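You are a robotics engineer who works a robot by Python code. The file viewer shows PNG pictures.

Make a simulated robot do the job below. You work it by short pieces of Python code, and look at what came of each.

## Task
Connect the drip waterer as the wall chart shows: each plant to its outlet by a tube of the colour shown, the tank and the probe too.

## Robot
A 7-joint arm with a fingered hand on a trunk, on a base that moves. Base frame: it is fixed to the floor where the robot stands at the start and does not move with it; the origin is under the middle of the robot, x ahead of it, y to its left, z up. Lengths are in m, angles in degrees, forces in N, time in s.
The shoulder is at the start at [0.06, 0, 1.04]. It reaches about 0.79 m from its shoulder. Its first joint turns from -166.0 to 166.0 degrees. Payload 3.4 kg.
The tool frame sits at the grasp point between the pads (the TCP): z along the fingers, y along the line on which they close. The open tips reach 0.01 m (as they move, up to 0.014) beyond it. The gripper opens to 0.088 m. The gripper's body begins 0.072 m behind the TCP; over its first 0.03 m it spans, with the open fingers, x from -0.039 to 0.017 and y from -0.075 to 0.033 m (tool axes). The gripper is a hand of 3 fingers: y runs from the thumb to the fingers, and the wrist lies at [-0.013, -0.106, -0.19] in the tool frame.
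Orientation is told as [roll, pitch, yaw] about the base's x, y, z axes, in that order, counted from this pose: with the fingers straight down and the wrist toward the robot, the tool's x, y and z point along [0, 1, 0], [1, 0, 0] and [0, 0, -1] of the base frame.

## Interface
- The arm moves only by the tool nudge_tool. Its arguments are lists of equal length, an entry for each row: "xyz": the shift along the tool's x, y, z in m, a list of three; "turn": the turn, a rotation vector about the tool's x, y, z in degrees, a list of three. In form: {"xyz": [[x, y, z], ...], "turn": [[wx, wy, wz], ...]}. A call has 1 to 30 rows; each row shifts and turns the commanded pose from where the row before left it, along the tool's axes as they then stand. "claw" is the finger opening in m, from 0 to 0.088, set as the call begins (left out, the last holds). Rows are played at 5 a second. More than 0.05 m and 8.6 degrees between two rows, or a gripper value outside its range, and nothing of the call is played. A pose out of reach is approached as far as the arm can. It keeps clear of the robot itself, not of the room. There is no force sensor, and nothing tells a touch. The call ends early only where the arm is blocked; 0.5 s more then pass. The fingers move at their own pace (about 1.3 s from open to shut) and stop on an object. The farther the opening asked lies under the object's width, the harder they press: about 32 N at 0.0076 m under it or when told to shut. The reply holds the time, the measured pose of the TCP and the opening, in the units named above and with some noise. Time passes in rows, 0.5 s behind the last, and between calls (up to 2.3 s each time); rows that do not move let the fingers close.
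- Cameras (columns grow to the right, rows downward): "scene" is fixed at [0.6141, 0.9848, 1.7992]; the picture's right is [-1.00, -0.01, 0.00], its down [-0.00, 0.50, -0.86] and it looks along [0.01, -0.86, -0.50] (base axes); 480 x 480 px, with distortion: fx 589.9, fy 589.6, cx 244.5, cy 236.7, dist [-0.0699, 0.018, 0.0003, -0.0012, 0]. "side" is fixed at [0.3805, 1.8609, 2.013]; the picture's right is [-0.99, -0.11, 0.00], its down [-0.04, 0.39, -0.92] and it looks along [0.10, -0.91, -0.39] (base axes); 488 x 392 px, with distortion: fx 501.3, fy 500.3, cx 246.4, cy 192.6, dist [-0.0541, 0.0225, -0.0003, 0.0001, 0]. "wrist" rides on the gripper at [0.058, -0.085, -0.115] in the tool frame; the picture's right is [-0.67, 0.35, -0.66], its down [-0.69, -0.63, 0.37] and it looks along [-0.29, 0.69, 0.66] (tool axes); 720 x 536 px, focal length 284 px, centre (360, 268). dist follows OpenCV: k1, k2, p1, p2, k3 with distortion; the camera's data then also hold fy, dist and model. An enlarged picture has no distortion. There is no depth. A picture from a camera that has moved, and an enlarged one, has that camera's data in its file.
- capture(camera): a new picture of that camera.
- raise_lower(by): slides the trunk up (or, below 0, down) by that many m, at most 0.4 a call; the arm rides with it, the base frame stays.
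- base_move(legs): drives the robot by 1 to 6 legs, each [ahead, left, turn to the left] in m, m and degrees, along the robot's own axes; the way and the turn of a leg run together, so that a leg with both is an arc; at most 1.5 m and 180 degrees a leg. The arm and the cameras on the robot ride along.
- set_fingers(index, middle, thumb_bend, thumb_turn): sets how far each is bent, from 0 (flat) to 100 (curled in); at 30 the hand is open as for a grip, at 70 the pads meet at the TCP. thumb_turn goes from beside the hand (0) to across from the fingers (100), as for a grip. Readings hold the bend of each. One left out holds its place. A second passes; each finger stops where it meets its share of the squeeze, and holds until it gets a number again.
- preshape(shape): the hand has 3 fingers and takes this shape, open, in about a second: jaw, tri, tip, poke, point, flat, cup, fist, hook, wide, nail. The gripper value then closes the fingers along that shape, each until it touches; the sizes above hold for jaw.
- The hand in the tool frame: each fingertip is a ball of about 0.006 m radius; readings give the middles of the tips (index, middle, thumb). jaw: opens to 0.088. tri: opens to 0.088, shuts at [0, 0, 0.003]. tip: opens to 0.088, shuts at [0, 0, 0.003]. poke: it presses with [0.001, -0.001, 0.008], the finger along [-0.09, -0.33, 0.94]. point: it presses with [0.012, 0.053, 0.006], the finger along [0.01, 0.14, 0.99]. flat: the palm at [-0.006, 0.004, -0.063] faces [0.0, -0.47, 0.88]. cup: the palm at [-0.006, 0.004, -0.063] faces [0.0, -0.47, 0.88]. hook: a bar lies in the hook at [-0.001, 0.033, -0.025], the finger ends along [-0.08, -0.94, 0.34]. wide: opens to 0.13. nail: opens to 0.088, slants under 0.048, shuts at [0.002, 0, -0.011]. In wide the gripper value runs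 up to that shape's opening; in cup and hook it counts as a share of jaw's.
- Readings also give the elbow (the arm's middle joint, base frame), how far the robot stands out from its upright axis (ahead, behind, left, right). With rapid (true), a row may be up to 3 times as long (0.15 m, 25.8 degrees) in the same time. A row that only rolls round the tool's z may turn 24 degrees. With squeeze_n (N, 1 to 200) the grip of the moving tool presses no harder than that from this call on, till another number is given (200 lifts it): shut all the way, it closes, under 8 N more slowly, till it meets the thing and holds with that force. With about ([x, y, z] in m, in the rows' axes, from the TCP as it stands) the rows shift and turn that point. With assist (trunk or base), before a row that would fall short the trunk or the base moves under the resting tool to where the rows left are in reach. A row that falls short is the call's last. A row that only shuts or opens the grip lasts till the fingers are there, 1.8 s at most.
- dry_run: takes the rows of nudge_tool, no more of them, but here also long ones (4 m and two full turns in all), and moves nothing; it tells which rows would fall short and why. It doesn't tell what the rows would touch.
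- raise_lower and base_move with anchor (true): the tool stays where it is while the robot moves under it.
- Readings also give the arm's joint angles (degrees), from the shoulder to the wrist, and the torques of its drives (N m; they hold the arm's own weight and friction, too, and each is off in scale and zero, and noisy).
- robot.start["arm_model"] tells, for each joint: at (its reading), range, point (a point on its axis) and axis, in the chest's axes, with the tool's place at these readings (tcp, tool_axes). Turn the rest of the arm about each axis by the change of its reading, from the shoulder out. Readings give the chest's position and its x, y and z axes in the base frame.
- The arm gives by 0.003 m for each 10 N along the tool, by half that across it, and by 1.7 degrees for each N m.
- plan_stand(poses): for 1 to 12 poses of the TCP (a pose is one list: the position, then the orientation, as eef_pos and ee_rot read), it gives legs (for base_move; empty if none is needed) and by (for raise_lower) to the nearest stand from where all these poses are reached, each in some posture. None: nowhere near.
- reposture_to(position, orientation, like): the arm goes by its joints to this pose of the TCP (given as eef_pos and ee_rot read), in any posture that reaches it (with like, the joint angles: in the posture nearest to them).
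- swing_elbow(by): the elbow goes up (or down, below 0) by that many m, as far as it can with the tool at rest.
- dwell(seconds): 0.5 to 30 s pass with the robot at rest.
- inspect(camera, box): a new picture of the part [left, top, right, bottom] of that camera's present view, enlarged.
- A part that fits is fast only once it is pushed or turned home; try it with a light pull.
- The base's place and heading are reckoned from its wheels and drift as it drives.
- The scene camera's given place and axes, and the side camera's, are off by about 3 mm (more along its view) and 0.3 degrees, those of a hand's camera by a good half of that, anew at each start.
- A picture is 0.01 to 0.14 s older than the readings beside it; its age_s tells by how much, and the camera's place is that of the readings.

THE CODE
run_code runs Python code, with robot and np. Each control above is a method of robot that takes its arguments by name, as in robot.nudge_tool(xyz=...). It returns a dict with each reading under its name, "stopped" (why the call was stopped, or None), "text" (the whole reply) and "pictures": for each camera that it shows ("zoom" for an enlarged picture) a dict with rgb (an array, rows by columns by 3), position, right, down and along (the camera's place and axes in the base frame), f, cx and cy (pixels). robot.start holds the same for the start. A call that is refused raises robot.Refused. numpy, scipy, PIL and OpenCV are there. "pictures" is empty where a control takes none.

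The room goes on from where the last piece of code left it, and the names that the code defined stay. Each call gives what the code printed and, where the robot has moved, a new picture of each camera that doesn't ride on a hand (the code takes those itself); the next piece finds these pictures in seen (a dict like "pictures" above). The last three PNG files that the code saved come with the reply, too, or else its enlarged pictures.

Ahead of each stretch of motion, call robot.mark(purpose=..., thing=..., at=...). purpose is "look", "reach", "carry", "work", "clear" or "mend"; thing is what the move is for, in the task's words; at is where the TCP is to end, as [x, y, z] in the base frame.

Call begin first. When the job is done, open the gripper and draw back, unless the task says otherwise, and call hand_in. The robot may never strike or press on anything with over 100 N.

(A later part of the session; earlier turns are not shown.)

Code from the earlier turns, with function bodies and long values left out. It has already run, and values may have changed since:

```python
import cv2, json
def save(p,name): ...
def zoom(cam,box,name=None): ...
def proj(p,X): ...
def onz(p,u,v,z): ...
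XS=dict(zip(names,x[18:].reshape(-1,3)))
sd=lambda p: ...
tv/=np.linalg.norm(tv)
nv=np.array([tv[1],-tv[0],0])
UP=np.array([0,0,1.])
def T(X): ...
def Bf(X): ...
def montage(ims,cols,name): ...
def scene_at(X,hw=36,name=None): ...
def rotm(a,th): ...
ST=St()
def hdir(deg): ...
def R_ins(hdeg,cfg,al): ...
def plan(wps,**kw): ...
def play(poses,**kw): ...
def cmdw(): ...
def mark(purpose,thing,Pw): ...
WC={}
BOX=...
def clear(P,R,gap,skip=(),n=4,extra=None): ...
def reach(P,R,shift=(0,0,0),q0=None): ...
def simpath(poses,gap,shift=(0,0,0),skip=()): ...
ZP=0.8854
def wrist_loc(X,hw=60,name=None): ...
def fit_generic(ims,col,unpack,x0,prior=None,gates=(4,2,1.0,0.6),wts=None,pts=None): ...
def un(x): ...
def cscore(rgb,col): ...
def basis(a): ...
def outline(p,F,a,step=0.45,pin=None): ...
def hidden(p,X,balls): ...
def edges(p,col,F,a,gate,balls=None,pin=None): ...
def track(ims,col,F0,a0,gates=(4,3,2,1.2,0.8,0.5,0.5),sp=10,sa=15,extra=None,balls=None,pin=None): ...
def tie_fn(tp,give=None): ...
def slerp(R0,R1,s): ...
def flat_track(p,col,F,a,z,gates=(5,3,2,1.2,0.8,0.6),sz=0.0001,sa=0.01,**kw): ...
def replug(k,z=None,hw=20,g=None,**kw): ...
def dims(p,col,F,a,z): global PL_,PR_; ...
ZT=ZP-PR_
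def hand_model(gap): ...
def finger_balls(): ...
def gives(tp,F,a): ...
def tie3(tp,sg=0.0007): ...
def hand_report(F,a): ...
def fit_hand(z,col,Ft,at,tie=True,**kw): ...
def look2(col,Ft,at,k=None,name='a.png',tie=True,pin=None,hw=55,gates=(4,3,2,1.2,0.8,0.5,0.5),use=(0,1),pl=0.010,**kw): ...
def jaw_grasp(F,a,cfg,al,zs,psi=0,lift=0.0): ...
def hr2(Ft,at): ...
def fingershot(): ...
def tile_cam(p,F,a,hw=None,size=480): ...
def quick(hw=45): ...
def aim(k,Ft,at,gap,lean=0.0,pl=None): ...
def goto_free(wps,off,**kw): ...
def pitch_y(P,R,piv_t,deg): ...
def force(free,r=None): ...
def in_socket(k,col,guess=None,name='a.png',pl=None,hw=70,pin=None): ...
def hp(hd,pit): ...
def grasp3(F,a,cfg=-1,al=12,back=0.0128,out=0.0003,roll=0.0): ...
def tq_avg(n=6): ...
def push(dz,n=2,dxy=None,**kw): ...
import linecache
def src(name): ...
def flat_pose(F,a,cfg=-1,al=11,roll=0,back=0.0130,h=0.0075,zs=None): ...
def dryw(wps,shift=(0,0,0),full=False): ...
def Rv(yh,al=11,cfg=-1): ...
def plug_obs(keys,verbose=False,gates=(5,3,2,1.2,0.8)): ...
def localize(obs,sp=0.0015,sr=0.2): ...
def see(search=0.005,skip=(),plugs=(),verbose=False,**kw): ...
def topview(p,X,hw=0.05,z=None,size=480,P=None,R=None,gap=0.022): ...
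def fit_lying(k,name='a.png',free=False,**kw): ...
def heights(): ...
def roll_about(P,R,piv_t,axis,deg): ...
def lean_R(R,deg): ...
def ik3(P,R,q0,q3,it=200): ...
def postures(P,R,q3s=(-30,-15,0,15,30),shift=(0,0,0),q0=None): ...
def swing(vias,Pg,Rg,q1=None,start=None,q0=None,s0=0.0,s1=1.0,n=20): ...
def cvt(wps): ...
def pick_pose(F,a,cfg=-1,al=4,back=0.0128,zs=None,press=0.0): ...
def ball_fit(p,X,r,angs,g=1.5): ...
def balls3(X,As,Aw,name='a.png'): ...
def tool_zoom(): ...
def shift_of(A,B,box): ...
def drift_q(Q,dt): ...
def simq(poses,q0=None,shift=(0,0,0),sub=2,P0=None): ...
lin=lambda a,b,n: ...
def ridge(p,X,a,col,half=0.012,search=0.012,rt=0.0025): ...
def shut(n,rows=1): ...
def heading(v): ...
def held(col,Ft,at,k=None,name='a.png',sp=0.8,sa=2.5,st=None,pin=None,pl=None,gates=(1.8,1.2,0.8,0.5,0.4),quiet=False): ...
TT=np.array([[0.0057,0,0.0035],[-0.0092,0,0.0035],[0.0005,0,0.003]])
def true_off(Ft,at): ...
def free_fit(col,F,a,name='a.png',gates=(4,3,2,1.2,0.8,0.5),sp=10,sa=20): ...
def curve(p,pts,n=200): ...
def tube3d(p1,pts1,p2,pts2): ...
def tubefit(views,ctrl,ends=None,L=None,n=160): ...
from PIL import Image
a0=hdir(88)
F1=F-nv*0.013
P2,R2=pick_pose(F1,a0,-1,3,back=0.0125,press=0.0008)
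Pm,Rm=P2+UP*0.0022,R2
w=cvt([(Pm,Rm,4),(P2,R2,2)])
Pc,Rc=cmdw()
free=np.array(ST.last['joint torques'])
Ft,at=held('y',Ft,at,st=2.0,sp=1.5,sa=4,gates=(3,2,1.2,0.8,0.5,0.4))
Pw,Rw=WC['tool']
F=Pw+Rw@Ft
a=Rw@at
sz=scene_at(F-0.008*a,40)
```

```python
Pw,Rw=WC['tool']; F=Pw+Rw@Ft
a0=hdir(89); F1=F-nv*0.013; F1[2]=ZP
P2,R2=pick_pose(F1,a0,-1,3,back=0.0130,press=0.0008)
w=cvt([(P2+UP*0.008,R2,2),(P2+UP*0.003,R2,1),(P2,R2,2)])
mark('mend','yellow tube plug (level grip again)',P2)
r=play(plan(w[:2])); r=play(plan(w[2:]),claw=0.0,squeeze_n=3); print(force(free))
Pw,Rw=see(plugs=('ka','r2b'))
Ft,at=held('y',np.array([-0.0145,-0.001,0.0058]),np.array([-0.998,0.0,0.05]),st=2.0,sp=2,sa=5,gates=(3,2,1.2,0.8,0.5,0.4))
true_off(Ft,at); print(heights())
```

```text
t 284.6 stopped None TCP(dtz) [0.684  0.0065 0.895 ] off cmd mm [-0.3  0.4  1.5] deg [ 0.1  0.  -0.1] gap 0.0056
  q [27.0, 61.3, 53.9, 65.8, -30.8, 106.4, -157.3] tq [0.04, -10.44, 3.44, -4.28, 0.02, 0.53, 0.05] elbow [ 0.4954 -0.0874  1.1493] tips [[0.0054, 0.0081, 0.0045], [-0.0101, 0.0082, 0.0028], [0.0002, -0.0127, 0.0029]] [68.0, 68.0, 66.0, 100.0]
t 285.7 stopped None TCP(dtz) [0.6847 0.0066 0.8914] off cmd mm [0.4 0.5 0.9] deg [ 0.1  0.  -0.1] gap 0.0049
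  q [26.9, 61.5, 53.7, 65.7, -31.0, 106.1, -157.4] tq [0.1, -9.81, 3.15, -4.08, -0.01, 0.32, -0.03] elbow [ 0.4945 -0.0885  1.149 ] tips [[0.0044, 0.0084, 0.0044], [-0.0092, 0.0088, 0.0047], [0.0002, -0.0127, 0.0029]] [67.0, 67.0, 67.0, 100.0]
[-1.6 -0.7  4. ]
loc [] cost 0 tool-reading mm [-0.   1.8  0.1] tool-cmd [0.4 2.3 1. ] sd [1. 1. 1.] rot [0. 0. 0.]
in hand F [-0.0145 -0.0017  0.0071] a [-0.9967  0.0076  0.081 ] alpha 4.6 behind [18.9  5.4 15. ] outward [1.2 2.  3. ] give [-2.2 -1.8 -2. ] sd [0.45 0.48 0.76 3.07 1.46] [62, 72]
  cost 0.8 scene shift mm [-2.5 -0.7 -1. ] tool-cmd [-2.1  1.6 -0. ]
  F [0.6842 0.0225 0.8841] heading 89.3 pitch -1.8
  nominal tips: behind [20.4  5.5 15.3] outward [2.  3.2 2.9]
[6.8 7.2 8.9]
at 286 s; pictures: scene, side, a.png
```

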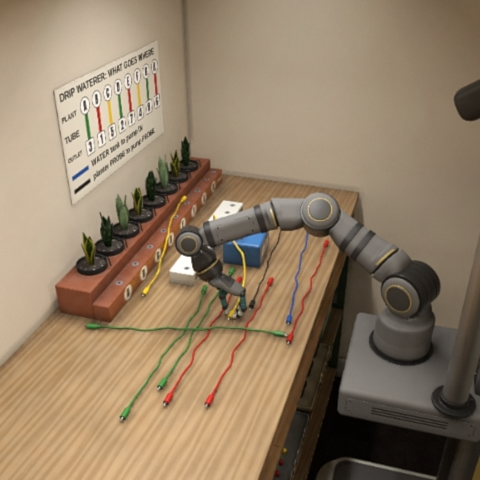

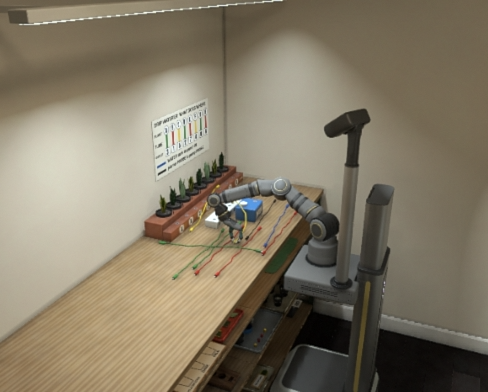

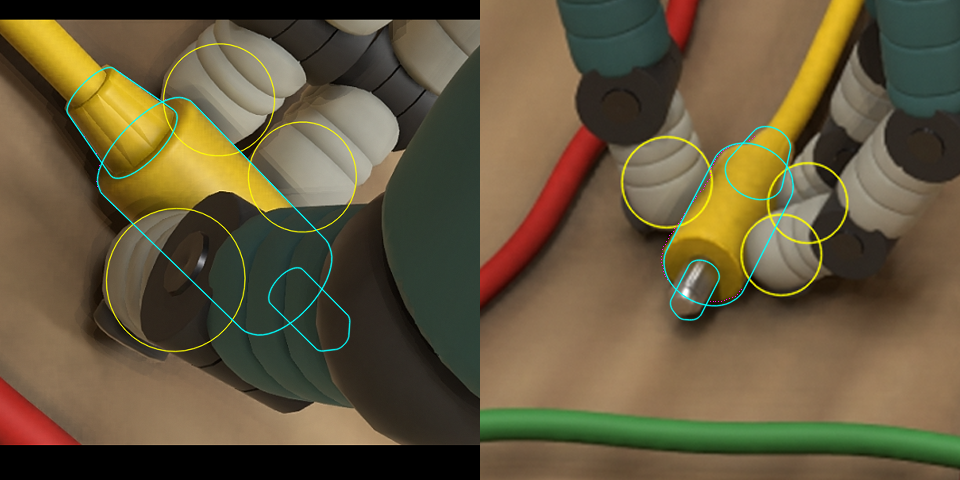

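```python
r=push(0.0015,2,claw=0.0,squeeze_n=1.5); print(force(free))
Pw,Rw=see(plugs=('ka','r2b'))
Ft,at=held('y',np.array([-0.0145,-0.001,0.0058]),np.array([-0.998,0.0,0.05]),st=2.0,sp=2,sa=5,gates=(3,2,1.2,0.8,0.5,0.4))
true_off(Ft,at); print(heights())
```

```text
t 286.6 stopped None TCP(dtz) [0.6842 0.0061 0.8912] off cmd mm [-0.1  0.   2.2] deg [ 0.1 -0.1 -0.1] gap 0.0054
  q [27.0, 61.6, 53.7, 65.8, -31.0, 106.0, -157.4] tq [-0.12, -8.8, 2.88, -3.5, 0.01, 0.09, -0.02] elbow [ 0.4945 -0.0885  1.149 ] tips [[0.0056, 0.0082, 0.0026], [-0.009, 0.0096, 0.0028], [0.0002, -0.0128, 0.0023]] [67.0, 67.0, 67.0, 100.0]
[-1.1 -1.2  6.6]
loc [] cost 0 tool-reading mm [ 0.2  2.1 -0.1] tool-cmd [0.1 2.1 2.1] sd [1. 1. 1.] rot [0. 0. 0.]
in hand F [-0.0146 -0.0018  0.0066] a [-0.9959  0.0179  0.0886] alpha 5.1 behind [20.3  5.7 15.3] outward [2.2 3.3 3. ] give [-1.9 -0.5 -2.2] sd [0.5  0.52 0.82 3.5  1.62] [56, 73]
  cost 1.0 scene shift mm [-2.4 -0.5 -1.2] tool-cmd [-2.3  1.6  0.9]
  F [0.6842 0.0226 0.884 ] heading 89.9 pitch -2.3
  nominal tips: behind [20.5  5.6 15.4] outward [1.3 2.7 2.3]
[7.9 8.4 8.9]
at 287 s; pictures: scene, side, a.png
```

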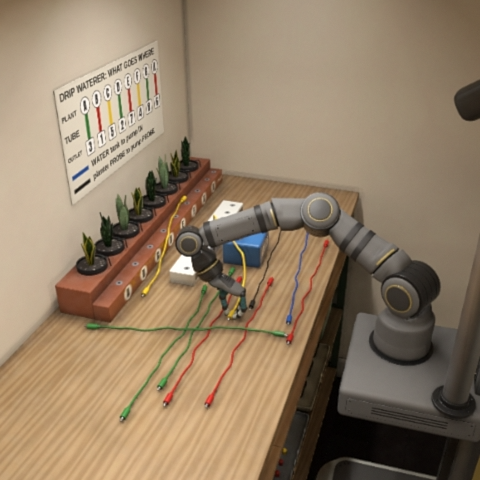

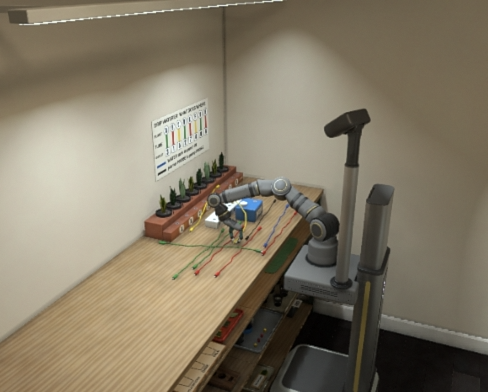

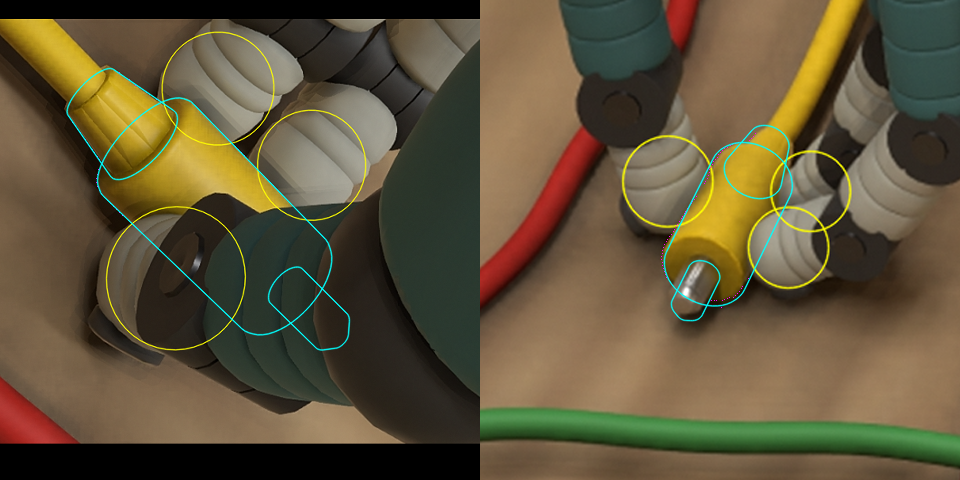

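```python
def edge_pose(M,a,cfg,al,rho,out=-0.0006,back_c=0.0):
    """hand on a plug with middle M (12.5 mm behind the face), rolled about the plug by rho (>0: finger side lower)"""
    P,R=grasp3(M+a*0.0125,a,cfg,al,back=0.0125+back_c,out=out)
    for s in (1,-1):
        Mx=rotm(a,np.radians(s*rho))
        if (Mx@R[:,1])[2]*rho<=0: break
    return M+Mx@(P-M),Mx@R
# measure the pump's left edge
p=scene_at(Bf([0.85,-0.085,0.92]),45); im=np.asarray(p['rgb']).copy()
for X in ([.813,-.077,.92],[.885,-.077,.92],[.85,-.077,.92],[.85,-.082,.92],[.845,-.108,.92],[.813,-.077,ZT],[.885,-.077,ZT],[.813,-.11,.92],[.885,-.11,.92]):
    u=proj(p,Bf(X)); cv2.circle(im,(int(u[0]),int(u[1])),2,(255,0,0),-1)
save(im,'a.png') if False else Image.fromarray(im).resize((960,960),Image.LANCZOS).save('a.png')
Me=Bf([0.852,-0.083,0.92+0.0065]); ae=hdir(0)
Pe0,Re0=edge_pose(Me,ae,-1,3.5,22,out=0.0025); Pe,Re=edge_pose(Me,ae,-1,11,22)
print(T(Pe),np.round((T(Pe+(TT+np.array([[0,.0115,0],[0,.0115,0],[0,-.012,0]]))@Re.T)-[0,-.077,.92])*1000,1))
print(reach(Pe0,Re0),reach(Pe,Re),postures(Pe,Re)[:2],clear(Pe,Re,0.008))
```

```text
[ 0.8495 -0.0823  0.9283] [[844.5   3.7  -0.2]
 [859.2   4.8   2.5]
 [849.5 -17.5  10. ]]
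(np.float64(0.598), [13, 77, 43, 7, -27, 95, -98], 0.0196) (np.float64(0.573), [20, 70, 42, 24, -23, 84, -100], 0.0001) [array([  14.2772,   67.307 ,   15.    ,   23.8224,    2.8006,   83.1283, -104.9296]), array([  10.9038,   66.9744,    0.    ,   23.6815,   16.8917,   83.6497, -107.5339])] [('itip-pump', -2.8), ('mtip-pump', -1.4), ('ttip-pump', 2.3), ('index-pump', 6.6)]
at 287 s; pictures: a.png
```

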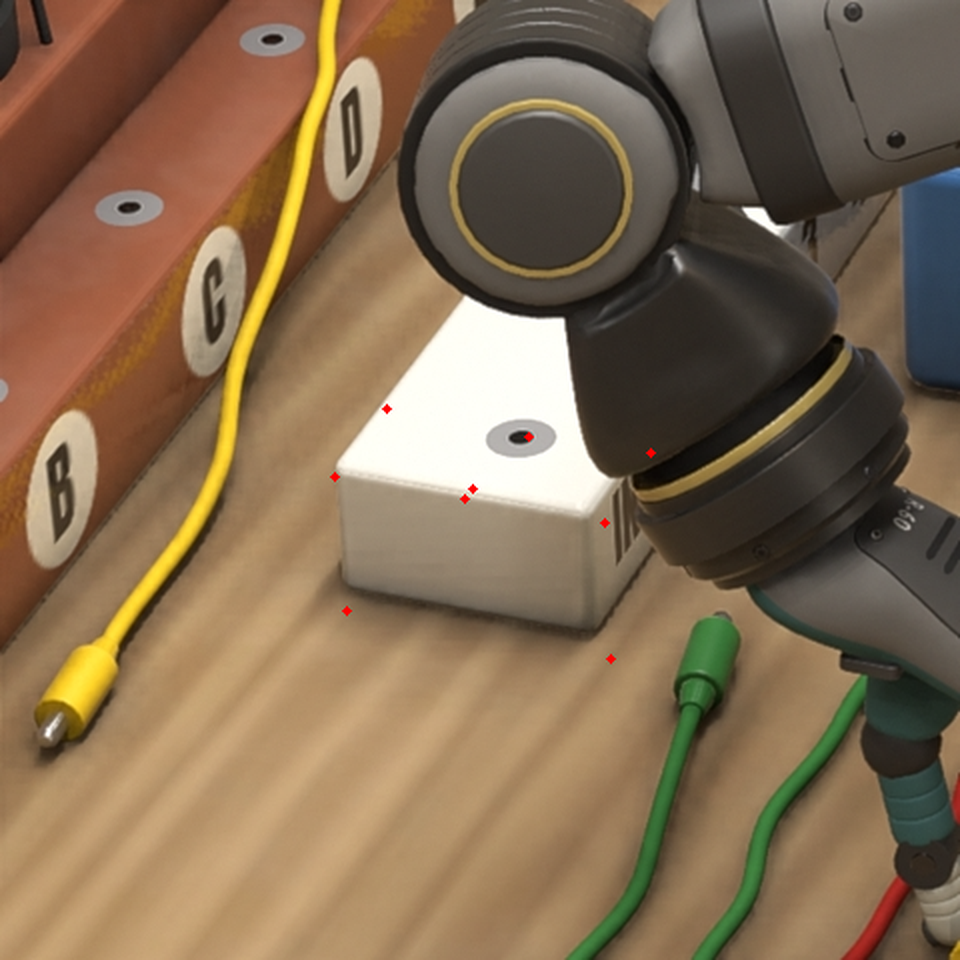

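```python
q=lambda u,v:onz(p,u/2,v/2,0.920)
try: s0=q(521,437)
except Exception as e: print(src('onz')); raise
off=XS['IN']-s0; print(np.round(T(off)*1000,1))
for u,v in ((337,469),(590,516),(463,491),(390,392),(620,483)): print(T(q(u,v)+off))
p2=scene_at(Bf([0.85,-0.085,0.912]),22); Image.fromarray(np.asarray(p2['rgb'])).resize((960,960),Image.LANCZOS).save('a.png')
print(src('onz'),src('scene_at'),src('path'))
```

```text
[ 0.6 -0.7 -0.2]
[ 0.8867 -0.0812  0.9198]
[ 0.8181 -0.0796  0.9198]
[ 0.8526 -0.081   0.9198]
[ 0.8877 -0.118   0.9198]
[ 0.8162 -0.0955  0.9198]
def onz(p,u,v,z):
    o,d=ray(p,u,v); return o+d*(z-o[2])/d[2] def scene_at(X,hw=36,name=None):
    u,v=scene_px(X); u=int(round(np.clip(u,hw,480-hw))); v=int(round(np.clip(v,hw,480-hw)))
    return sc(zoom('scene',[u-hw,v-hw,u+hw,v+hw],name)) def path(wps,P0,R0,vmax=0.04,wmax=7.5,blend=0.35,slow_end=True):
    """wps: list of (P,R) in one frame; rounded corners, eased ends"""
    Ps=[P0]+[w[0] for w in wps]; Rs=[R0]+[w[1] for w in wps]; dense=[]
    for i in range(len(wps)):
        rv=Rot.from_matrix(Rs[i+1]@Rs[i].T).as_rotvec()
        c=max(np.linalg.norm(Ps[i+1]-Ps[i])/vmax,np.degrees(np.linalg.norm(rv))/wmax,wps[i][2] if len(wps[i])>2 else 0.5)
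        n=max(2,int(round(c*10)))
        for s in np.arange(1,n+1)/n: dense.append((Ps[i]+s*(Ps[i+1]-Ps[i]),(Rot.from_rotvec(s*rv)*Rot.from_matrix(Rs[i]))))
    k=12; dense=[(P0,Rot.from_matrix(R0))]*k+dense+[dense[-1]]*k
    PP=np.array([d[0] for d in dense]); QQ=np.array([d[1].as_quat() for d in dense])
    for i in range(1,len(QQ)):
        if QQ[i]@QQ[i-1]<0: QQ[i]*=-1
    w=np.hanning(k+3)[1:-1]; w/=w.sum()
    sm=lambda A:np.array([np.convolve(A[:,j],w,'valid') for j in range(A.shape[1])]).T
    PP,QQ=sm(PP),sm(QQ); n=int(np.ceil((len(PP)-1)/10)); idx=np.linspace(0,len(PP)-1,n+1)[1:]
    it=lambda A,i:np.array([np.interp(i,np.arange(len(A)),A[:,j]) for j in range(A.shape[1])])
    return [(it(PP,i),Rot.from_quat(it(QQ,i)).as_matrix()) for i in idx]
at 287 s; pictures: a.png
```

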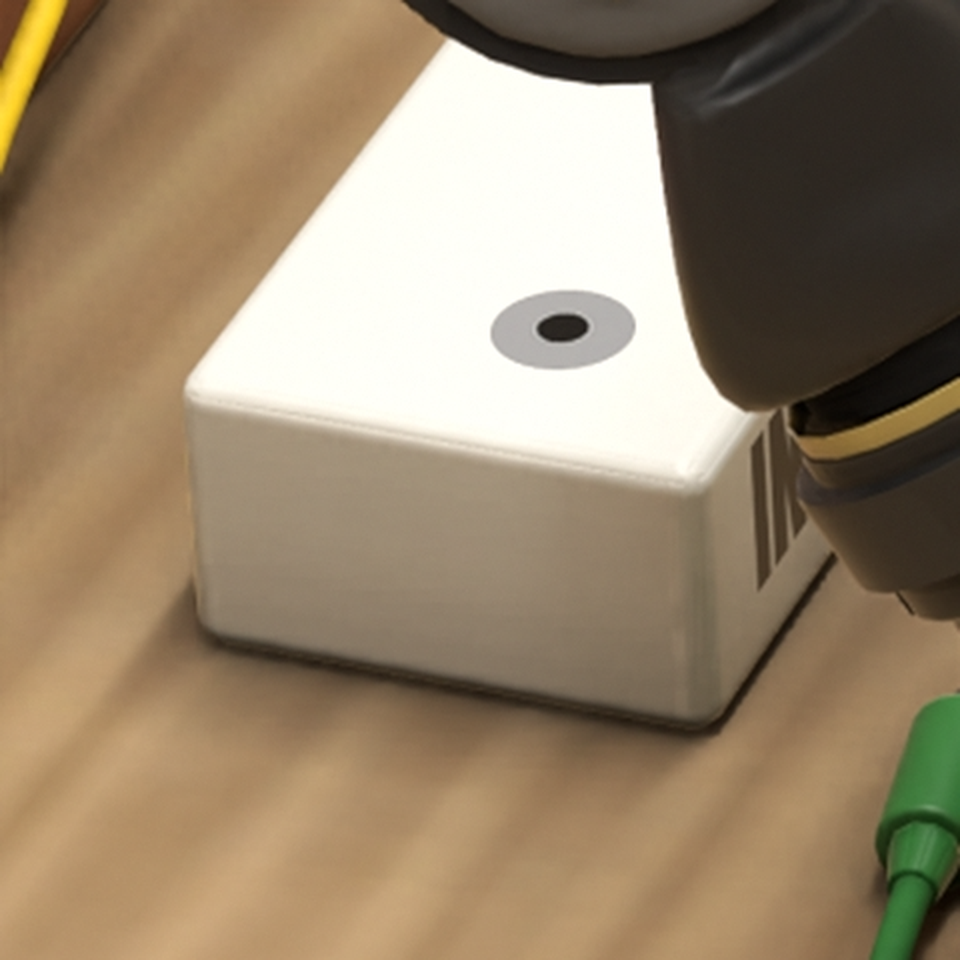

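```python
BOX['pump']=(0.816,0.887,-0.521,-0.080,0,0.92)
rho=35; u_e=np.sin(np.radians(rho))*tv+np.cos(np.radians(rho))*UP
Ce=Bf([0.837,-0.0803,0.920]); Me=Ce+0.0065*u_e; ae=hdir(0)
Pe,Re=edge_pose(Me,ae,-1,11,rho); Ph=Pe+0.012*u_e
print(T(Pe),T(Re[:,2]),reach(Ph,Re),clear(Pe,Re,0.008))
Pw,Rw=WC['tool']
Pl=Pw+UP*0.02
Rm=slerp(Rw,Re,0.5); Pm=Bf([0.775,-0.015,0.945]); Pn=Bf([0.83,-0.062,0.952])
wps=[(Pw+UP*0.008,Rw,2),(Pl+nv*0.01,slerp(Rw,Re,0.08)),(Pm,Rm),(Pn,slerp(Rw,Re,0.95)),(Ph,Re,3)]
ps=plan(cvt(wps),vmax=0.02,wmax=5.5); print(simpath(ps,0.008)); print(dryw(cvt(wps)))
```

```text
[ 0.8345 -0.0754  0.9269] [ 0.1908 -0.563  -0.8041] (np.float64(0.552), [20, 58, 38, 47, -30, 74, -90], 0.0001) [('ttip-pump', 3.3), ('itip-pump', 5.0), ('mtip-pump', 6.0), ('thumb-pump', 12.4)]
(22, [('mtip-table', 2.7), ('mid-table', 7.5), ('itip-pump', 11.3), ('ttip-pump', 12.3), ('mtip-pump', 13.2)], [20, 59, 39, 45, -31, 75, -91], 0.0001)
every row is in reach
at 287 s; pictures: scene, side
```

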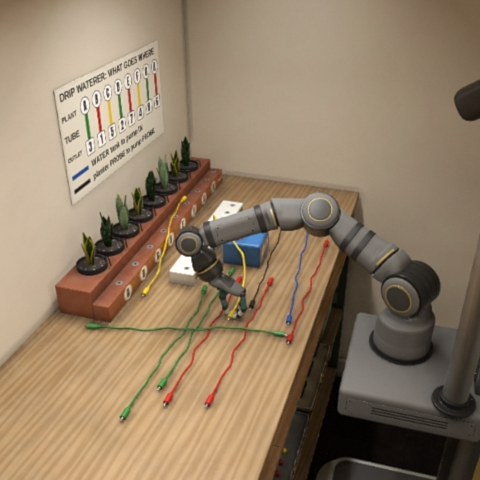

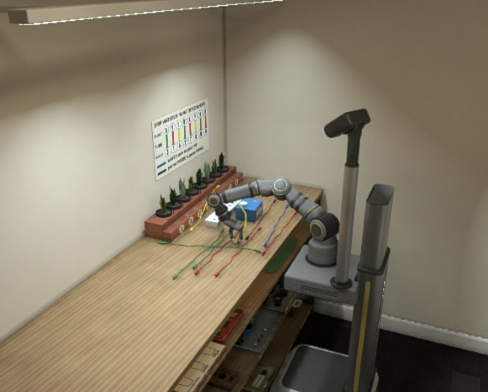

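```python
mark('carry','yellow tube plug toward plant C',Ph)
shut(16)
r=play(ps)
Pw,Rw=see(); 
Ft,at=held('y',Ft,at,st=2.0,sp=1.5,sa=5,gates=(3,2,1.2,0.8,0.5,0.4))
true_off(Ft,at)
Image.fromarray(WC['p']['rgb'] if 'p' in WC else robot.capture(camera='wrist')['pictures']['wrist']['rgb']).save('w.png')
```

```text
t 287.3 stopped None TCP(dtz) [0.6842 0.0062 0.8912] off cmd mm [-0.   0.2  2.2] deg [ 0.1 -0.1 -0.1] gap 0.0049
  q [26.9, 61.6, 53.6, 65.7, -31.0, 106.0, -157.4] tq [0.23, -9.09, 3.06, -2.92, -0.03, 0.09, 0.03] elbow [ 0.4945 -0.0885  1.149 ] tips [[0.0054, 0.0085, 0.0045], [-0.0099, 0.0081, 0.0032], [0.0004, -0.0112, 0.003]] [68.0, 68.0, 66.0, 100.0]
t 292.1 stopped None TCP(dtz) [ 0.8363 -0.0692  0.9349] off cmd mm [-0.4  1.  -1. ] deg [0.4 0.1 0.3] gap 0.004
  q [19.3, 59.0, 37.5, 43.7, -29.5, 75.8, -91.8] tq [0.26, -11.99, 2.18, -6.16, 0.01, -0.1, -0.01] elbow [ 0.5033 -0.0611  1.1544] tips [[0.0054, 0.0085, 0.0045], [-0.0099, 0.0081, 0.0032], [0.0004, -0.0112, 0.003]] [68.0, 68.0, 67.0, 100.0]
loc ['IN', '1', '2'] cost 2.7 tool-reading mm [-0.3  1.7 -0.8] tool-cmd [-0.7  2.7 -1.8] sd [0.31 0.21 0.5 ] rot [-0.03  0.02  0.  ]
in hand F [-0.0147 -0.0016  0.0075] a [-0.9956  0.0107  0.0934] alpha 5.4 behind [20.2  5.1 15.6] outward [1.1 3.8 3.1] give [-2.2 -2.  -3.3] sd [0.43 0.1  0.91 3.08 2.4 ] [51, 36]
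  cost 0.8 scene shift mm [ 0.2 -0.5  0.4] tool-cmd [-0.5  2.2 -1.4]
  F [ 0.8522 -0.0718  0.9316] heading 4.0 pitch 4.0
  nominal tips: behind [20.7  5.8 15.6] outward [2.1 3.5 3.1]
at 292 s; pictures: scene, side, a.png, w.png
```

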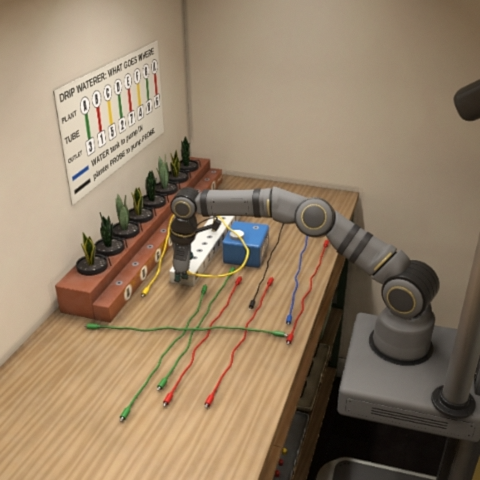

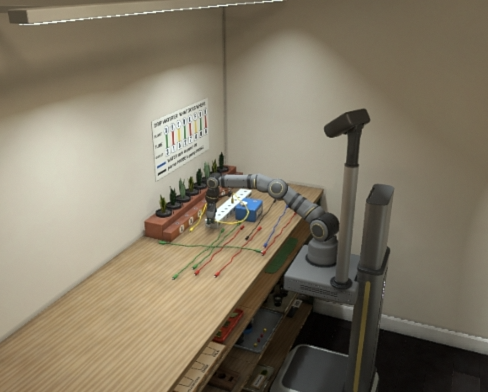

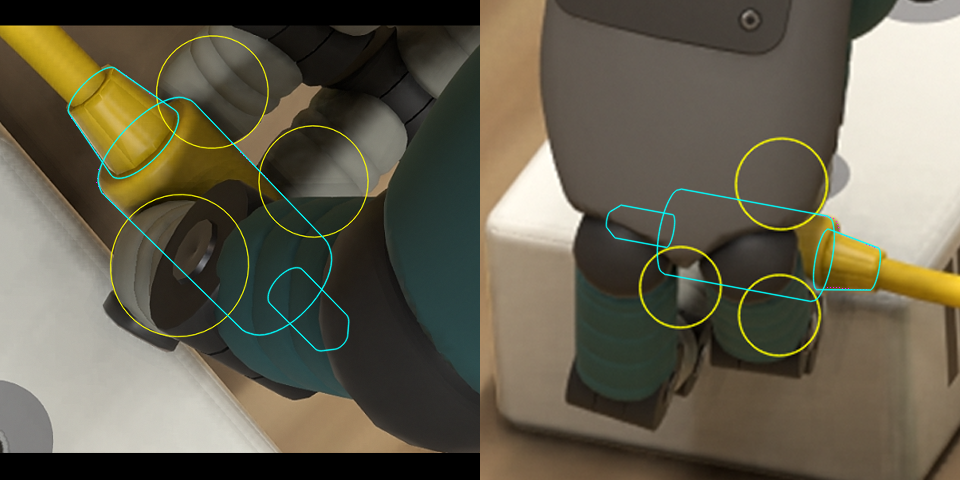

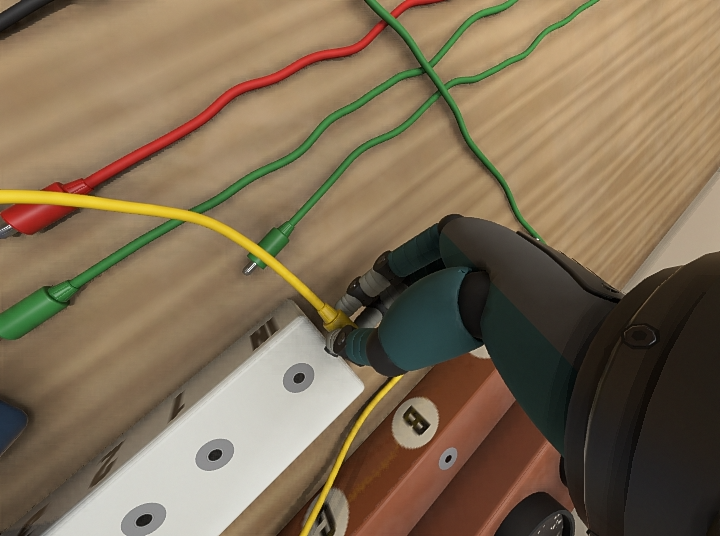

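```python
Pw,Rw=WC['tool']; print(np.round((Pw-Pe)@u_e*1000,1))
free=np.array(ST.last['joint torques'])
mark('work','yellow tube plug (seat it in the fingers)',Pe)
w=cvt([(Pe+0.0052*u_e,Re,2),(Pe-0.0003*u_e,Re,4)])
r=play(plan(w[:1])); r=play(plan(w[1:]),claw=0.0,squeeze_n=3); print(force(free))
Pw,Rw=see(); print('tool-target',np.round(T(Pw-Pe)*1000,1))
Ft,at=held('y',np.array([-0.0145,-0.001,0.0055]),np.array([-0.985,0.0,0.17]),st=None,sp=2,sa=5,gates=(3,2,1.2,0.8,0.5,0.4))
true_off(Ft,at)
```

```text
10.5
t 293.2 stopped None TCP(dtz) [ 0.8342 -0.0742  0.9312] off cmd mm [-0.8  0.5 -1.4] deg [ 0.1 -0.1  0.1] gap 0.004
  q [20.6, 57.7, 37.3, 46.9, -29.6, 73.6, -91.2] tq [0.49, -12.45, 2.43, -5.72, 0.0, -0.07, 0.02] elbow [ 0.499  -0.0649  1.1581] tips [[0.0054, 0.0085, 0.0045], [-0.0099, 0.0081, 0.0032], [0.0004, -0.0112, 0.003]] [68.0, 68.0, 67.0, 100.0]
t 294.7 stopped None TCP(dtz) [ 0.8351 -0.077   0.9291] off cmd mm [0.2 0.8 1.1] deg [ 0.1 -0.1  0.1] gap 0.0052
  q [21.0, 57.9, 37.3, 47.3, -29.6, 73.1, -91.5] tq [1.11, -11.24, 1.41, -4.84, -0.24, 0.3, 0.05] elbow [ 0.4985 -0.0685  1.1548] tips [[0.0054, 0.0085, 0.0045], [-0.0098, 0.0087, 0.0039], [-0.0004, -0.0131, 0.0034]] [67.0, 67.0, 67.0, 100.0]
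[3.2 1.  1.3]
loc ['IN', '1', '2'] cost 4.3 tool-reading mm [-0.6  2.5 -1.8] tool-cmd [-0.4  3.3 -0.7] sd [0.31 0.21 0.46] rot [ 0.03  0.   -0.1 ]
tool-target [0.  0.9 0.4]
in hand F [-0.015  -0.0021  0.0079] a [-0.9889  0.0125  0.1482] alpha 8.5 behind [20.5  5.6 15.2] outward [0.4 3.2 2.3] give [-1.6 -1.1 -2.3] sd [0.45 0.09 1.   2.96 2.38] [67, 0]
  cost 2.6 scene shift mm [0. 0. 0.] tool-cmd [-0.4  3.3 -0.7]
  F [ 0.8507 -0.0792  0.9246] heading 1.9 pitch 1.9
  nominal tips: behind [21.1  6.4 16. ] outward [1.3 3.5 2.6]
at 295 s; pictures: scene, side, a.png
```

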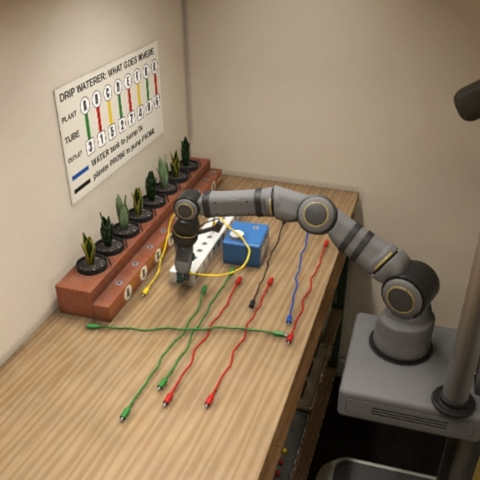

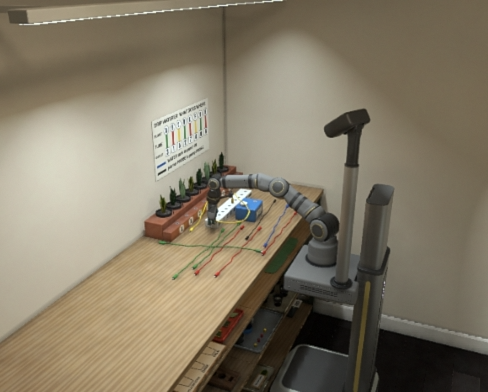

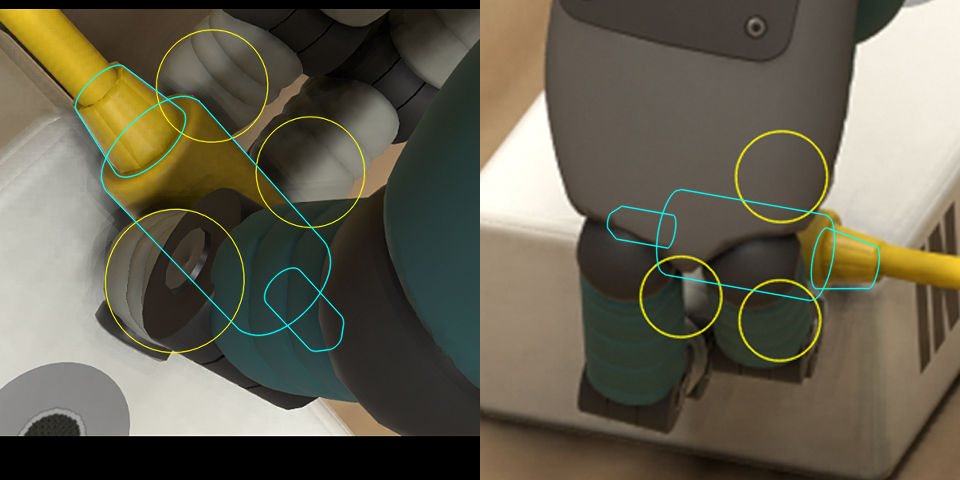

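```python
Pc,Rc=cmdw(); r=play(plan([(Pc-0.0032*u_e+0.0006*(np.cos(np.radians(rho))*tv-np.sin(np.radians(rho))*UP),Rc,3)])); print(force(free))
Pw,Rw=see(); print('tool-target',np.round(T(Pw-Pe)*1000,1))
Ft,at=held('y',np.array([-0.0145,-0.0015,0.0058]),np.array([-0.982,0.0,0.19]),st=None,sp=2,sa=5,gates=(3,2,1.2,0.8,0.5,0.4))
true_off(Ft,at)
```

```text
t 296.3 stopped None TCP(dtz) [ 0.835  -0.077   0.9275] off cmd mm [0.1 2.2 2.4] deg [ 0.  -0.1  0.2] gap 0.0059
  q [21.1, 58.0, 37.2, 47.5, -29.6, 72.8, -91.5] tq [0.82, -9.13, 1.12, -4.24, -0.24, 0.65, 0.17] elbow [ 0.4985 -0.0685  1.1548] tips [[0.0051, 0.0082, 0.0031], [-0.0092, 0.0074, 0.0044], [-0.0018, -0.0131, 0.0028]] [68.0, 68.0, 67.0, 100.0]
[3.  0.7 4.7]
loc ['IN', '1', '2', 'B'] cost 3.8 tool-reading mm [-1.4  1.5 -1.1] tool-cmd [-1.3  3.7  1.3] sd [0.15 0.16 0.33] rot [0.06 0.04 0.15]
tool-target [-0.8 -0.  -0.6]
in hand F [-0.0152 -0.0023  0.0072] a [-0.9784  0.0325  0.2041] alpha 11.8 behind [20.4  6.1 14.4] outward [-0.2  1.5  1.5] give [-1.3 -2.4 -2.9] sd [0.47 0.09 0.95 2.62 2.16] [65, 0]
  cost 2.2 scene shift mm [0. 0. 0.] tool-cmd [-1.3  3.7  1.3]
  F [ 0.85   -0.0797  0.9244] heading 1.3 pitch -1.4
  nominal tips: behind [21.2  6.6 16.2] outward [-0.7  2.4  0.9]
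at 296 s; pictures: scene, side, a.png
```

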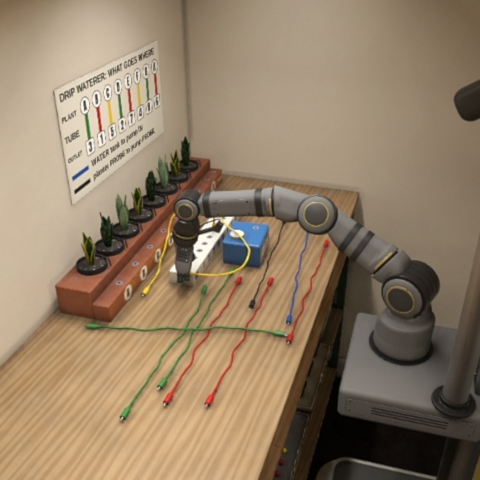

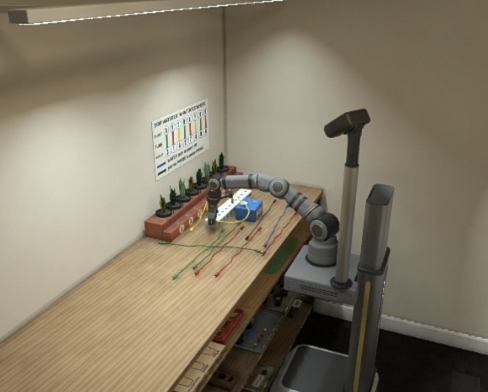

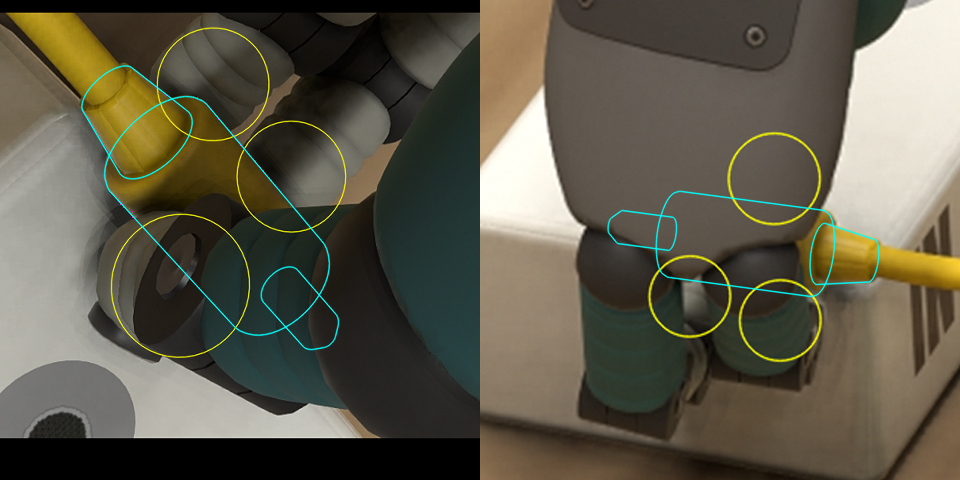

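```python
Pc,Rc=cmdw(); r=play(plan([(Pc-0.0022*u_e+0.0008*(np.cos(np.radians(rho))*tv-np.sin(np.radians(rho))*UP),Rc,3)]),claw=0.0,squeeze_n=1.5); print(force(free))
Pw,Rw=see(); print('tool-target',np.round(T(Pw-Pe)*1000,1))
Ft,at=held('y',np.array([-0.0148,-0.0015,0.0055]),np.array([-0.982,0.0,0.19]),st=None,sp=2,sa=5,gates=(3,2,1.2,0.8,0.5,0.4))
true_off(Ft,at)
```

```text
t 297.8 stopped None TCP(dtz) [ 0.8336 -0.0803  0.9234] off cmd mm [-1.3 -0.5  0.6] deg [ 0.1 -0.1  0.2] gap 0.0054
  q [21.4, 58.1, 37.1, 48.1, -29.6, 72.2, -91.6] tq [-0.05, -11.9, 2.47, -5.8, 0.03, -0.03, 0.05] elbow [ 0.4989 -0.0693  1.1576] tips [[0.0042, 0.0061, 0.0034], [-0.0086, 0.0075, 0.0024], [-0.0003, -0.0081, 0.0027]] [70.0, 69.0, 67.0, 100.0]
[ 0.6 -0.7  0. ]
loc ['IN', '1', 'B'] cost 3.4 tool-reading mm [-0.   2.8 -1.7] tool-cmd [-1.3  2.2 -1.1] sd [0.2  0.2  0.39] rot [ 0.14 -0.03  0.12]
tool-target [-0.9 -2.1 -5.2]
in hand F [-0.0148 -0.0014  0.0054] a [-0.9811 -0.0049  0.1935] alpha 11.2 behind [19.   6.7 14.7] outward [-1.7  1.8 -0.1] give [-4.9 -3.5 -6.5] sd [1.99 1.07 2.   4.74 4.54] [3, 0]
  cost 0.0 scene shift mm [0. 0. 0.] tool-cmd [-1.3  2.2 -1.1]
  F [ 0.8491 -0.08    0.9206] heading -0.1 pitch 0.3
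  nominal tips: behind [20.5  5.8 15.5] outward [-2.1  0.8 -0.6]
at 298 s; pictures: scene, side, a.png
```

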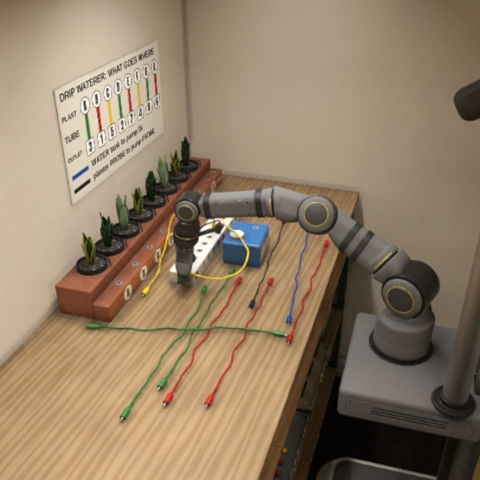

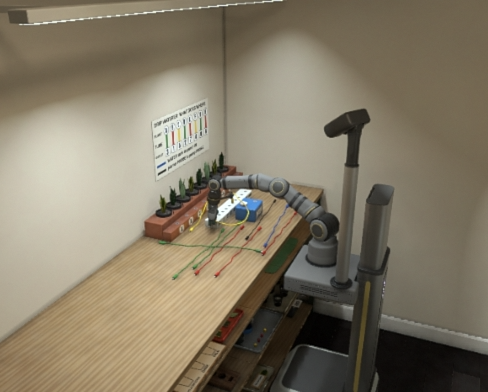

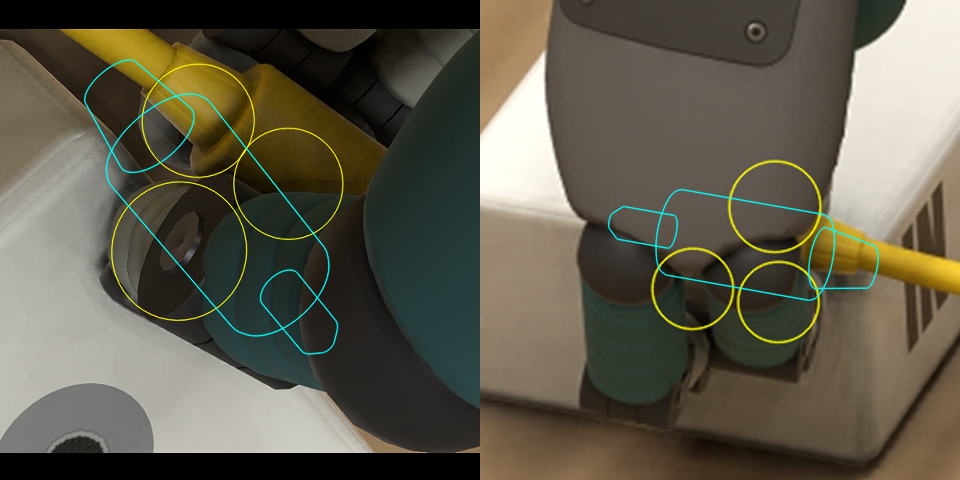

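```python
Pw,Rw=WC['tool']
Ft2,at2=held('y',np.array([-0.0175,-0.001,-0.005]),np.array([-0.998,0.0,0.03]),st=None,sp=4,sa=8,gates=(6,4,3,2,1.2,0.8,0.5,0.4))
true_off(Ft2,at2)
X=Pw
a=np.asarray(wrist_loc(X,110)['rgb']); b=np.asarray(scene_at(X,30)['rgb'])
u=proj(sd(robot.capture(camera='side')['pictures']['side']),X) if True else None
u=[int(round(v)) for v in u]; c=np.asarray(zoom('side',[u[0]-24,u[1]-20,u[0]+24,u[1]+20])['rgb'])
montage([a,b,c],3,'b.png')
```

```text
in hand F [-0.0166  0.0031 -0.0099] a [-0.9881  0.1476 -0.0432] alpha -2.5 behind [20.7  7.8 18.3] outward [-12.3 -11.9 -11.8] give [1.3 0.6 1.3] sd [0.72 0.06 1.31 3.95 2.63] [67, 0]
  cost 2.8 scene shift mm [0. 0. 0.] tool-cmd [-1.3  2.2 -1.1]
  F [ 0.8479 -0.0675  0.9305] heading 15.0 pitch 6.3
  nominal tips: behind [22.9  8.  17.7] outward [-12.4 -13.  -12.1]
at 298 s; pictures: a.png
```

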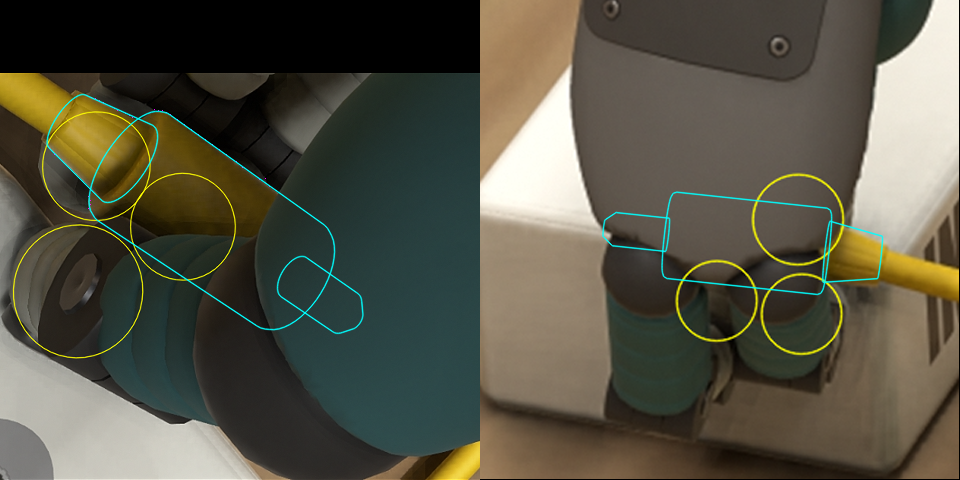

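```python
import types
g=globals()
fn=[k for k,v in g.items() if isinstance(v,types.FunctionType)]
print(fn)
print(src('src') if 'src' in fn else '')
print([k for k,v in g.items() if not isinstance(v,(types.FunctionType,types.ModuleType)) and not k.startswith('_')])
```

```text
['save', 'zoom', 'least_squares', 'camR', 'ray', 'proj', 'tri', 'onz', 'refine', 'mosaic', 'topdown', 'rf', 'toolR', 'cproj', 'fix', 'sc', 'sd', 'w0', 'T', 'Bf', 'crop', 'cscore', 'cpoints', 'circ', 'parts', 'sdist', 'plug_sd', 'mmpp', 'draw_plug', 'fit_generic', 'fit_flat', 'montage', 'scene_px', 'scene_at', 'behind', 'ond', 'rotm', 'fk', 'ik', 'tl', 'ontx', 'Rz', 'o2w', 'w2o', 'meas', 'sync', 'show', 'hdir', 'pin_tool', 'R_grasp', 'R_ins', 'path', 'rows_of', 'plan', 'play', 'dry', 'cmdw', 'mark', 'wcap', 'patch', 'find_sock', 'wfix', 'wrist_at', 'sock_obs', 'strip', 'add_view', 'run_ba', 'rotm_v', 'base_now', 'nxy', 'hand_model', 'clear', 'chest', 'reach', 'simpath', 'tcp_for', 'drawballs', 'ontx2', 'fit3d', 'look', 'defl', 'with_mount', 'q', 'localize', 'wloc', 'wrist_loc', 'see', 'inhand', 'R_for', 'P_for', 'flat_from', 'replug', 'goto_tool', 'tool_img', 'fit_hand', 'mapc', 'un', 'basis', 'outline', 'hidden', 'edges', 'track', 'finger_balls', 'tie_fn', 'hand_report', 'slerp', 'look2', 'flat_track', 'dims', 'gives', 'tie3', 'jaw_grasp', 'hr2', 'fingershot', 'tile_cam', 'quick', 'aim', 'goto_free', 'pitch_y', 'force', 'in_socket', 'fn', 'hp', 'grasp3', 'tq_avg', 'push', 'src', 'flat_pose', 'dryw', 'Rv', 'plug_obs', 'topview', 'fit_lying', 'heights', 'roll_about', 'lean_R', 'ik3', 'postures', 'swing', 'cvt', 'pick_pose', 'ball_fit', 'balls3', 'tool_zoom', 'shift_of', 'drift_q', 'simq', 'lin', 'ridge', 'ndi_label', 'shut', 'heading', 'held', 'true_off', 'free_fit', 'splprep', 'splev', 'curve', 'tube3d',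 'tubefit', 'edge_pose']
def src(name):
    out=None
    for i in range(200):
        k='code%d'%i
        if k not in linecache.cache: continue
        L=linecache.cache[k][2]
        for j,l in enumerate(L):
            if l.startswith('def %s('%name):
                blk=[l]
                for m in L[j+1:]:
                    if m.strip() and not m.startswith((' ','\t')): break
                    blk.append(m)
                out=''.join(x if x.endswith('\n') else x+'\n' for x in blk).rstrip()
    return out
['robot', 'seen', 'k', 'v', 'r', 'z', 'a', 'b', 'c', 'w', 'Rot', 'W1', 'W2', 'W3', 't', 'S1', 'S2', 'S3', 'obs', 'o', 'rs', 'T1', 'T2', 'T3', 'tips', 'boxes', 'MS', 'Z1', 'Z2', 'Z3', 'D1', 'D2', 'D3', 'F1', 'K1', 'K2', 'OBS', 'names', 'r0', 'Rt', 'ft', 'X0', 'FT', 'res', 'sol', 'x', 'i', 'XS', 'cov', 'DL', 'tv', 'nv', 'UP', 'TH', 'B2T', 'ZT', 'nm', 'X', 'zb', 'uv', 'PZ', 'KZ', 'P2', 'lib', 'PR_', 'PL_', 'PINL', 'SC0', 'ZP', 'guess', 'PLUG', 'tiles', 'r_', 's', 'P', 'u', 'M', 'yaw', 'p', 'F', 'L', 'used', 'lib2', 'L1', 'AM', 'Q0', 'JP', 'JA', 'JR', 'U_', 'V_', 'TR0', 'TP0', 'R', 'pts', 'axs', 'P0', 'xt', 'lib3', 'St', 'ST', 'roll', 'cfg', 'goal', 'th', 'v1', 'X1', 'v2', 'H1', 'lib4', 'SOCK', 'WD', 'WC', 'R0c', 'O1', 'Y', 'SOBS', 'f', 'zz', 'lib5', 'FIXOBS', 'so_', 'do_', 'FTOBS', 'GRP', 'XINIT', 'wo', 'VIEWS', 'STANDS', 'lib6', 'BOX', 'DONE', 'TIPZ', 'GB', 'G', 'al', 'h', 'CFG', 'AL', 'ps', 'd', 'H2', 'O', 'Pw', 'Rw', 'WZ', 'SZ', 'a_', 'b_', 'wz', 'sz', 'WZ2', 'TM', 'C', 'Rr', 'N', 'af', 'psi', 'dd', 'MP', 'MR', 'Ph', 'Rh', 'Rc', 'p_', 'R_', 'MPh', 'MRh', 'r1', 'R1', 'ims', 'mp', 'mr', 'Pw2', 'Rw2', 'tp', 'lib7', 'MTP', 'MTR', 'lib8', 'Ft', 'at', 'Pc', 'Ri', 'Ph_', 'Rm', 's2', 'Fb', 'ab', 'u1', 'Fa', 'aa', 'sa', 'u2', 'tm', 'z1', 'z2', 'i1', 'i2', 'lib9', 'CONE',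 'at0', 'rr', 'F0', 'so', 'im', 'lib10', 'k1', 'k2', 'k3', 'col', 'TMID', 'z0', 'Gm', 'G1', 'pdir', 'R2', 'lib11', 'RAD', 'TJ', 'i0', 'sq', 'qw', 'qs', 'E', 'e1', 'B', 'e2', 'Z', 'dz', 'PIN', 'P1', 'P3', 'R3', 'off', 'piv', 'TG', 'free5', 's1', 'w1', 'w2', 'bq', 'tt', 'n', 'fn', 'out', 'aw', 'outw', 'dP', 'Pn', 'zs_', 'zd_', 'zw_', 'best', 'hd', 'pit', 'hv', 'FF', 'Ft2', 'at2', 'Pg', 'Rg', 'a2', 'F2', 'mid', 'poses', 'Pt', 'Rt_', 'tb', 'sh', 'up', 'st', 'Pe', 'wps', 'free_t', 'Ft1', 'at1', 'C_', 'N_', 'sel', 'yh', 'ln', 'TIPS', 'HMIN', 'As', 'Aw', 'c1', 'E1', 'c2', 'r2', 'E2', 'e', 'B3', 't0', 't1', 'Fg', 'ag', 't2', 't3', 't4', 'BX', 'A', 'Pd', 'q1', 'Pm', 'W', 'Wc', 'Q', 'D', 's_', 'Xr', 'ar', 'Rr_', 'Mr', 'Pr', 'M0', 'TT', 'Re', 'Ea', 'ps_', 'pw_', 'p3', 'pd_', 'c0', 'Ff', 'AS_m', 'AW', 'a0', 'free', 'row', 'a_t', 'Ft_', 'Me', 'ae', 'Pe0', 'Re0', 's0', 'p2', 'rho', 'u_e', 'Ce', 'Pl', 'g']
at 298 s; pictures: none, as the robot has not moved
```

```python
del fn
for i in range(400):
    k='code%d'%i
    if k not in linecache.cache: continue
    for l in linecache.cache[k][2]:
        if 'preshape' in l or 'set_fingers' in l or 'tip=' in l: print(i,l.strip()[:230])
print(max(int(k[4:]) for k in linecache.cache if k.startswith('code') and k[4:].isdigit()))
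```

```text
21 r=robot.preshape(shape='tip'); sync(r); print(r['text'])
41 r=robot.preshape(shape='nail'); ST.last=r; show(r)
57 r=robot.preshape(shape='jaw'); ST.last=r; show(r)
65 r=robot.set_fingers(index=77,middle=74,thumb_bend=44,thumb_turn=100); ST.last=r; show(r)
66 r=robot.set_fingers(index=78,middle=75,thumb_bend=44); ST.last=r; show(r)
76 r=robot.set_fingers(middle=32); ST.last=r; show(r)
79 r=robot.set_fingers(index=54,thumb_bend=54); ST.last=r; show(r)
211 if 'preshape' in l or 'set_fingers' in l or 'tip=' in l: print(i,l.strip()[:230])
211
at 298 s; pictures: none, as the robot has not moved
```

```python
Pw,Rw=WC['tool']; X=Pw
a=np.asarray(wrist_loc(X,110)['rgb']); b=np.asarray(scene_at(X+Bf([-0.04,-0.08,0]),60)['rgb'])
ps_=sd(robot.capture(camera='side')['pictures']['side']); u=[int(round(v)) for v in proj(ps_,X)]
c=np.asarray(zoom('side',[u[0]-30,u[1]-35,u[0]+50,u[1]+25])['rgb'])
print(a.shape,b.shape,c.shape)
Image.fromarray(np.hstack([np.asarray(Image.fromarray(x).resize((int(x.shape[1]*536/x.shape[0]),536))) for x in (a,b,c)])).save('b.png')
```

```text
(536, 720, 3) (480, 480, 3) (392, 488, 3)
at 298 s; pictures: b.png
```

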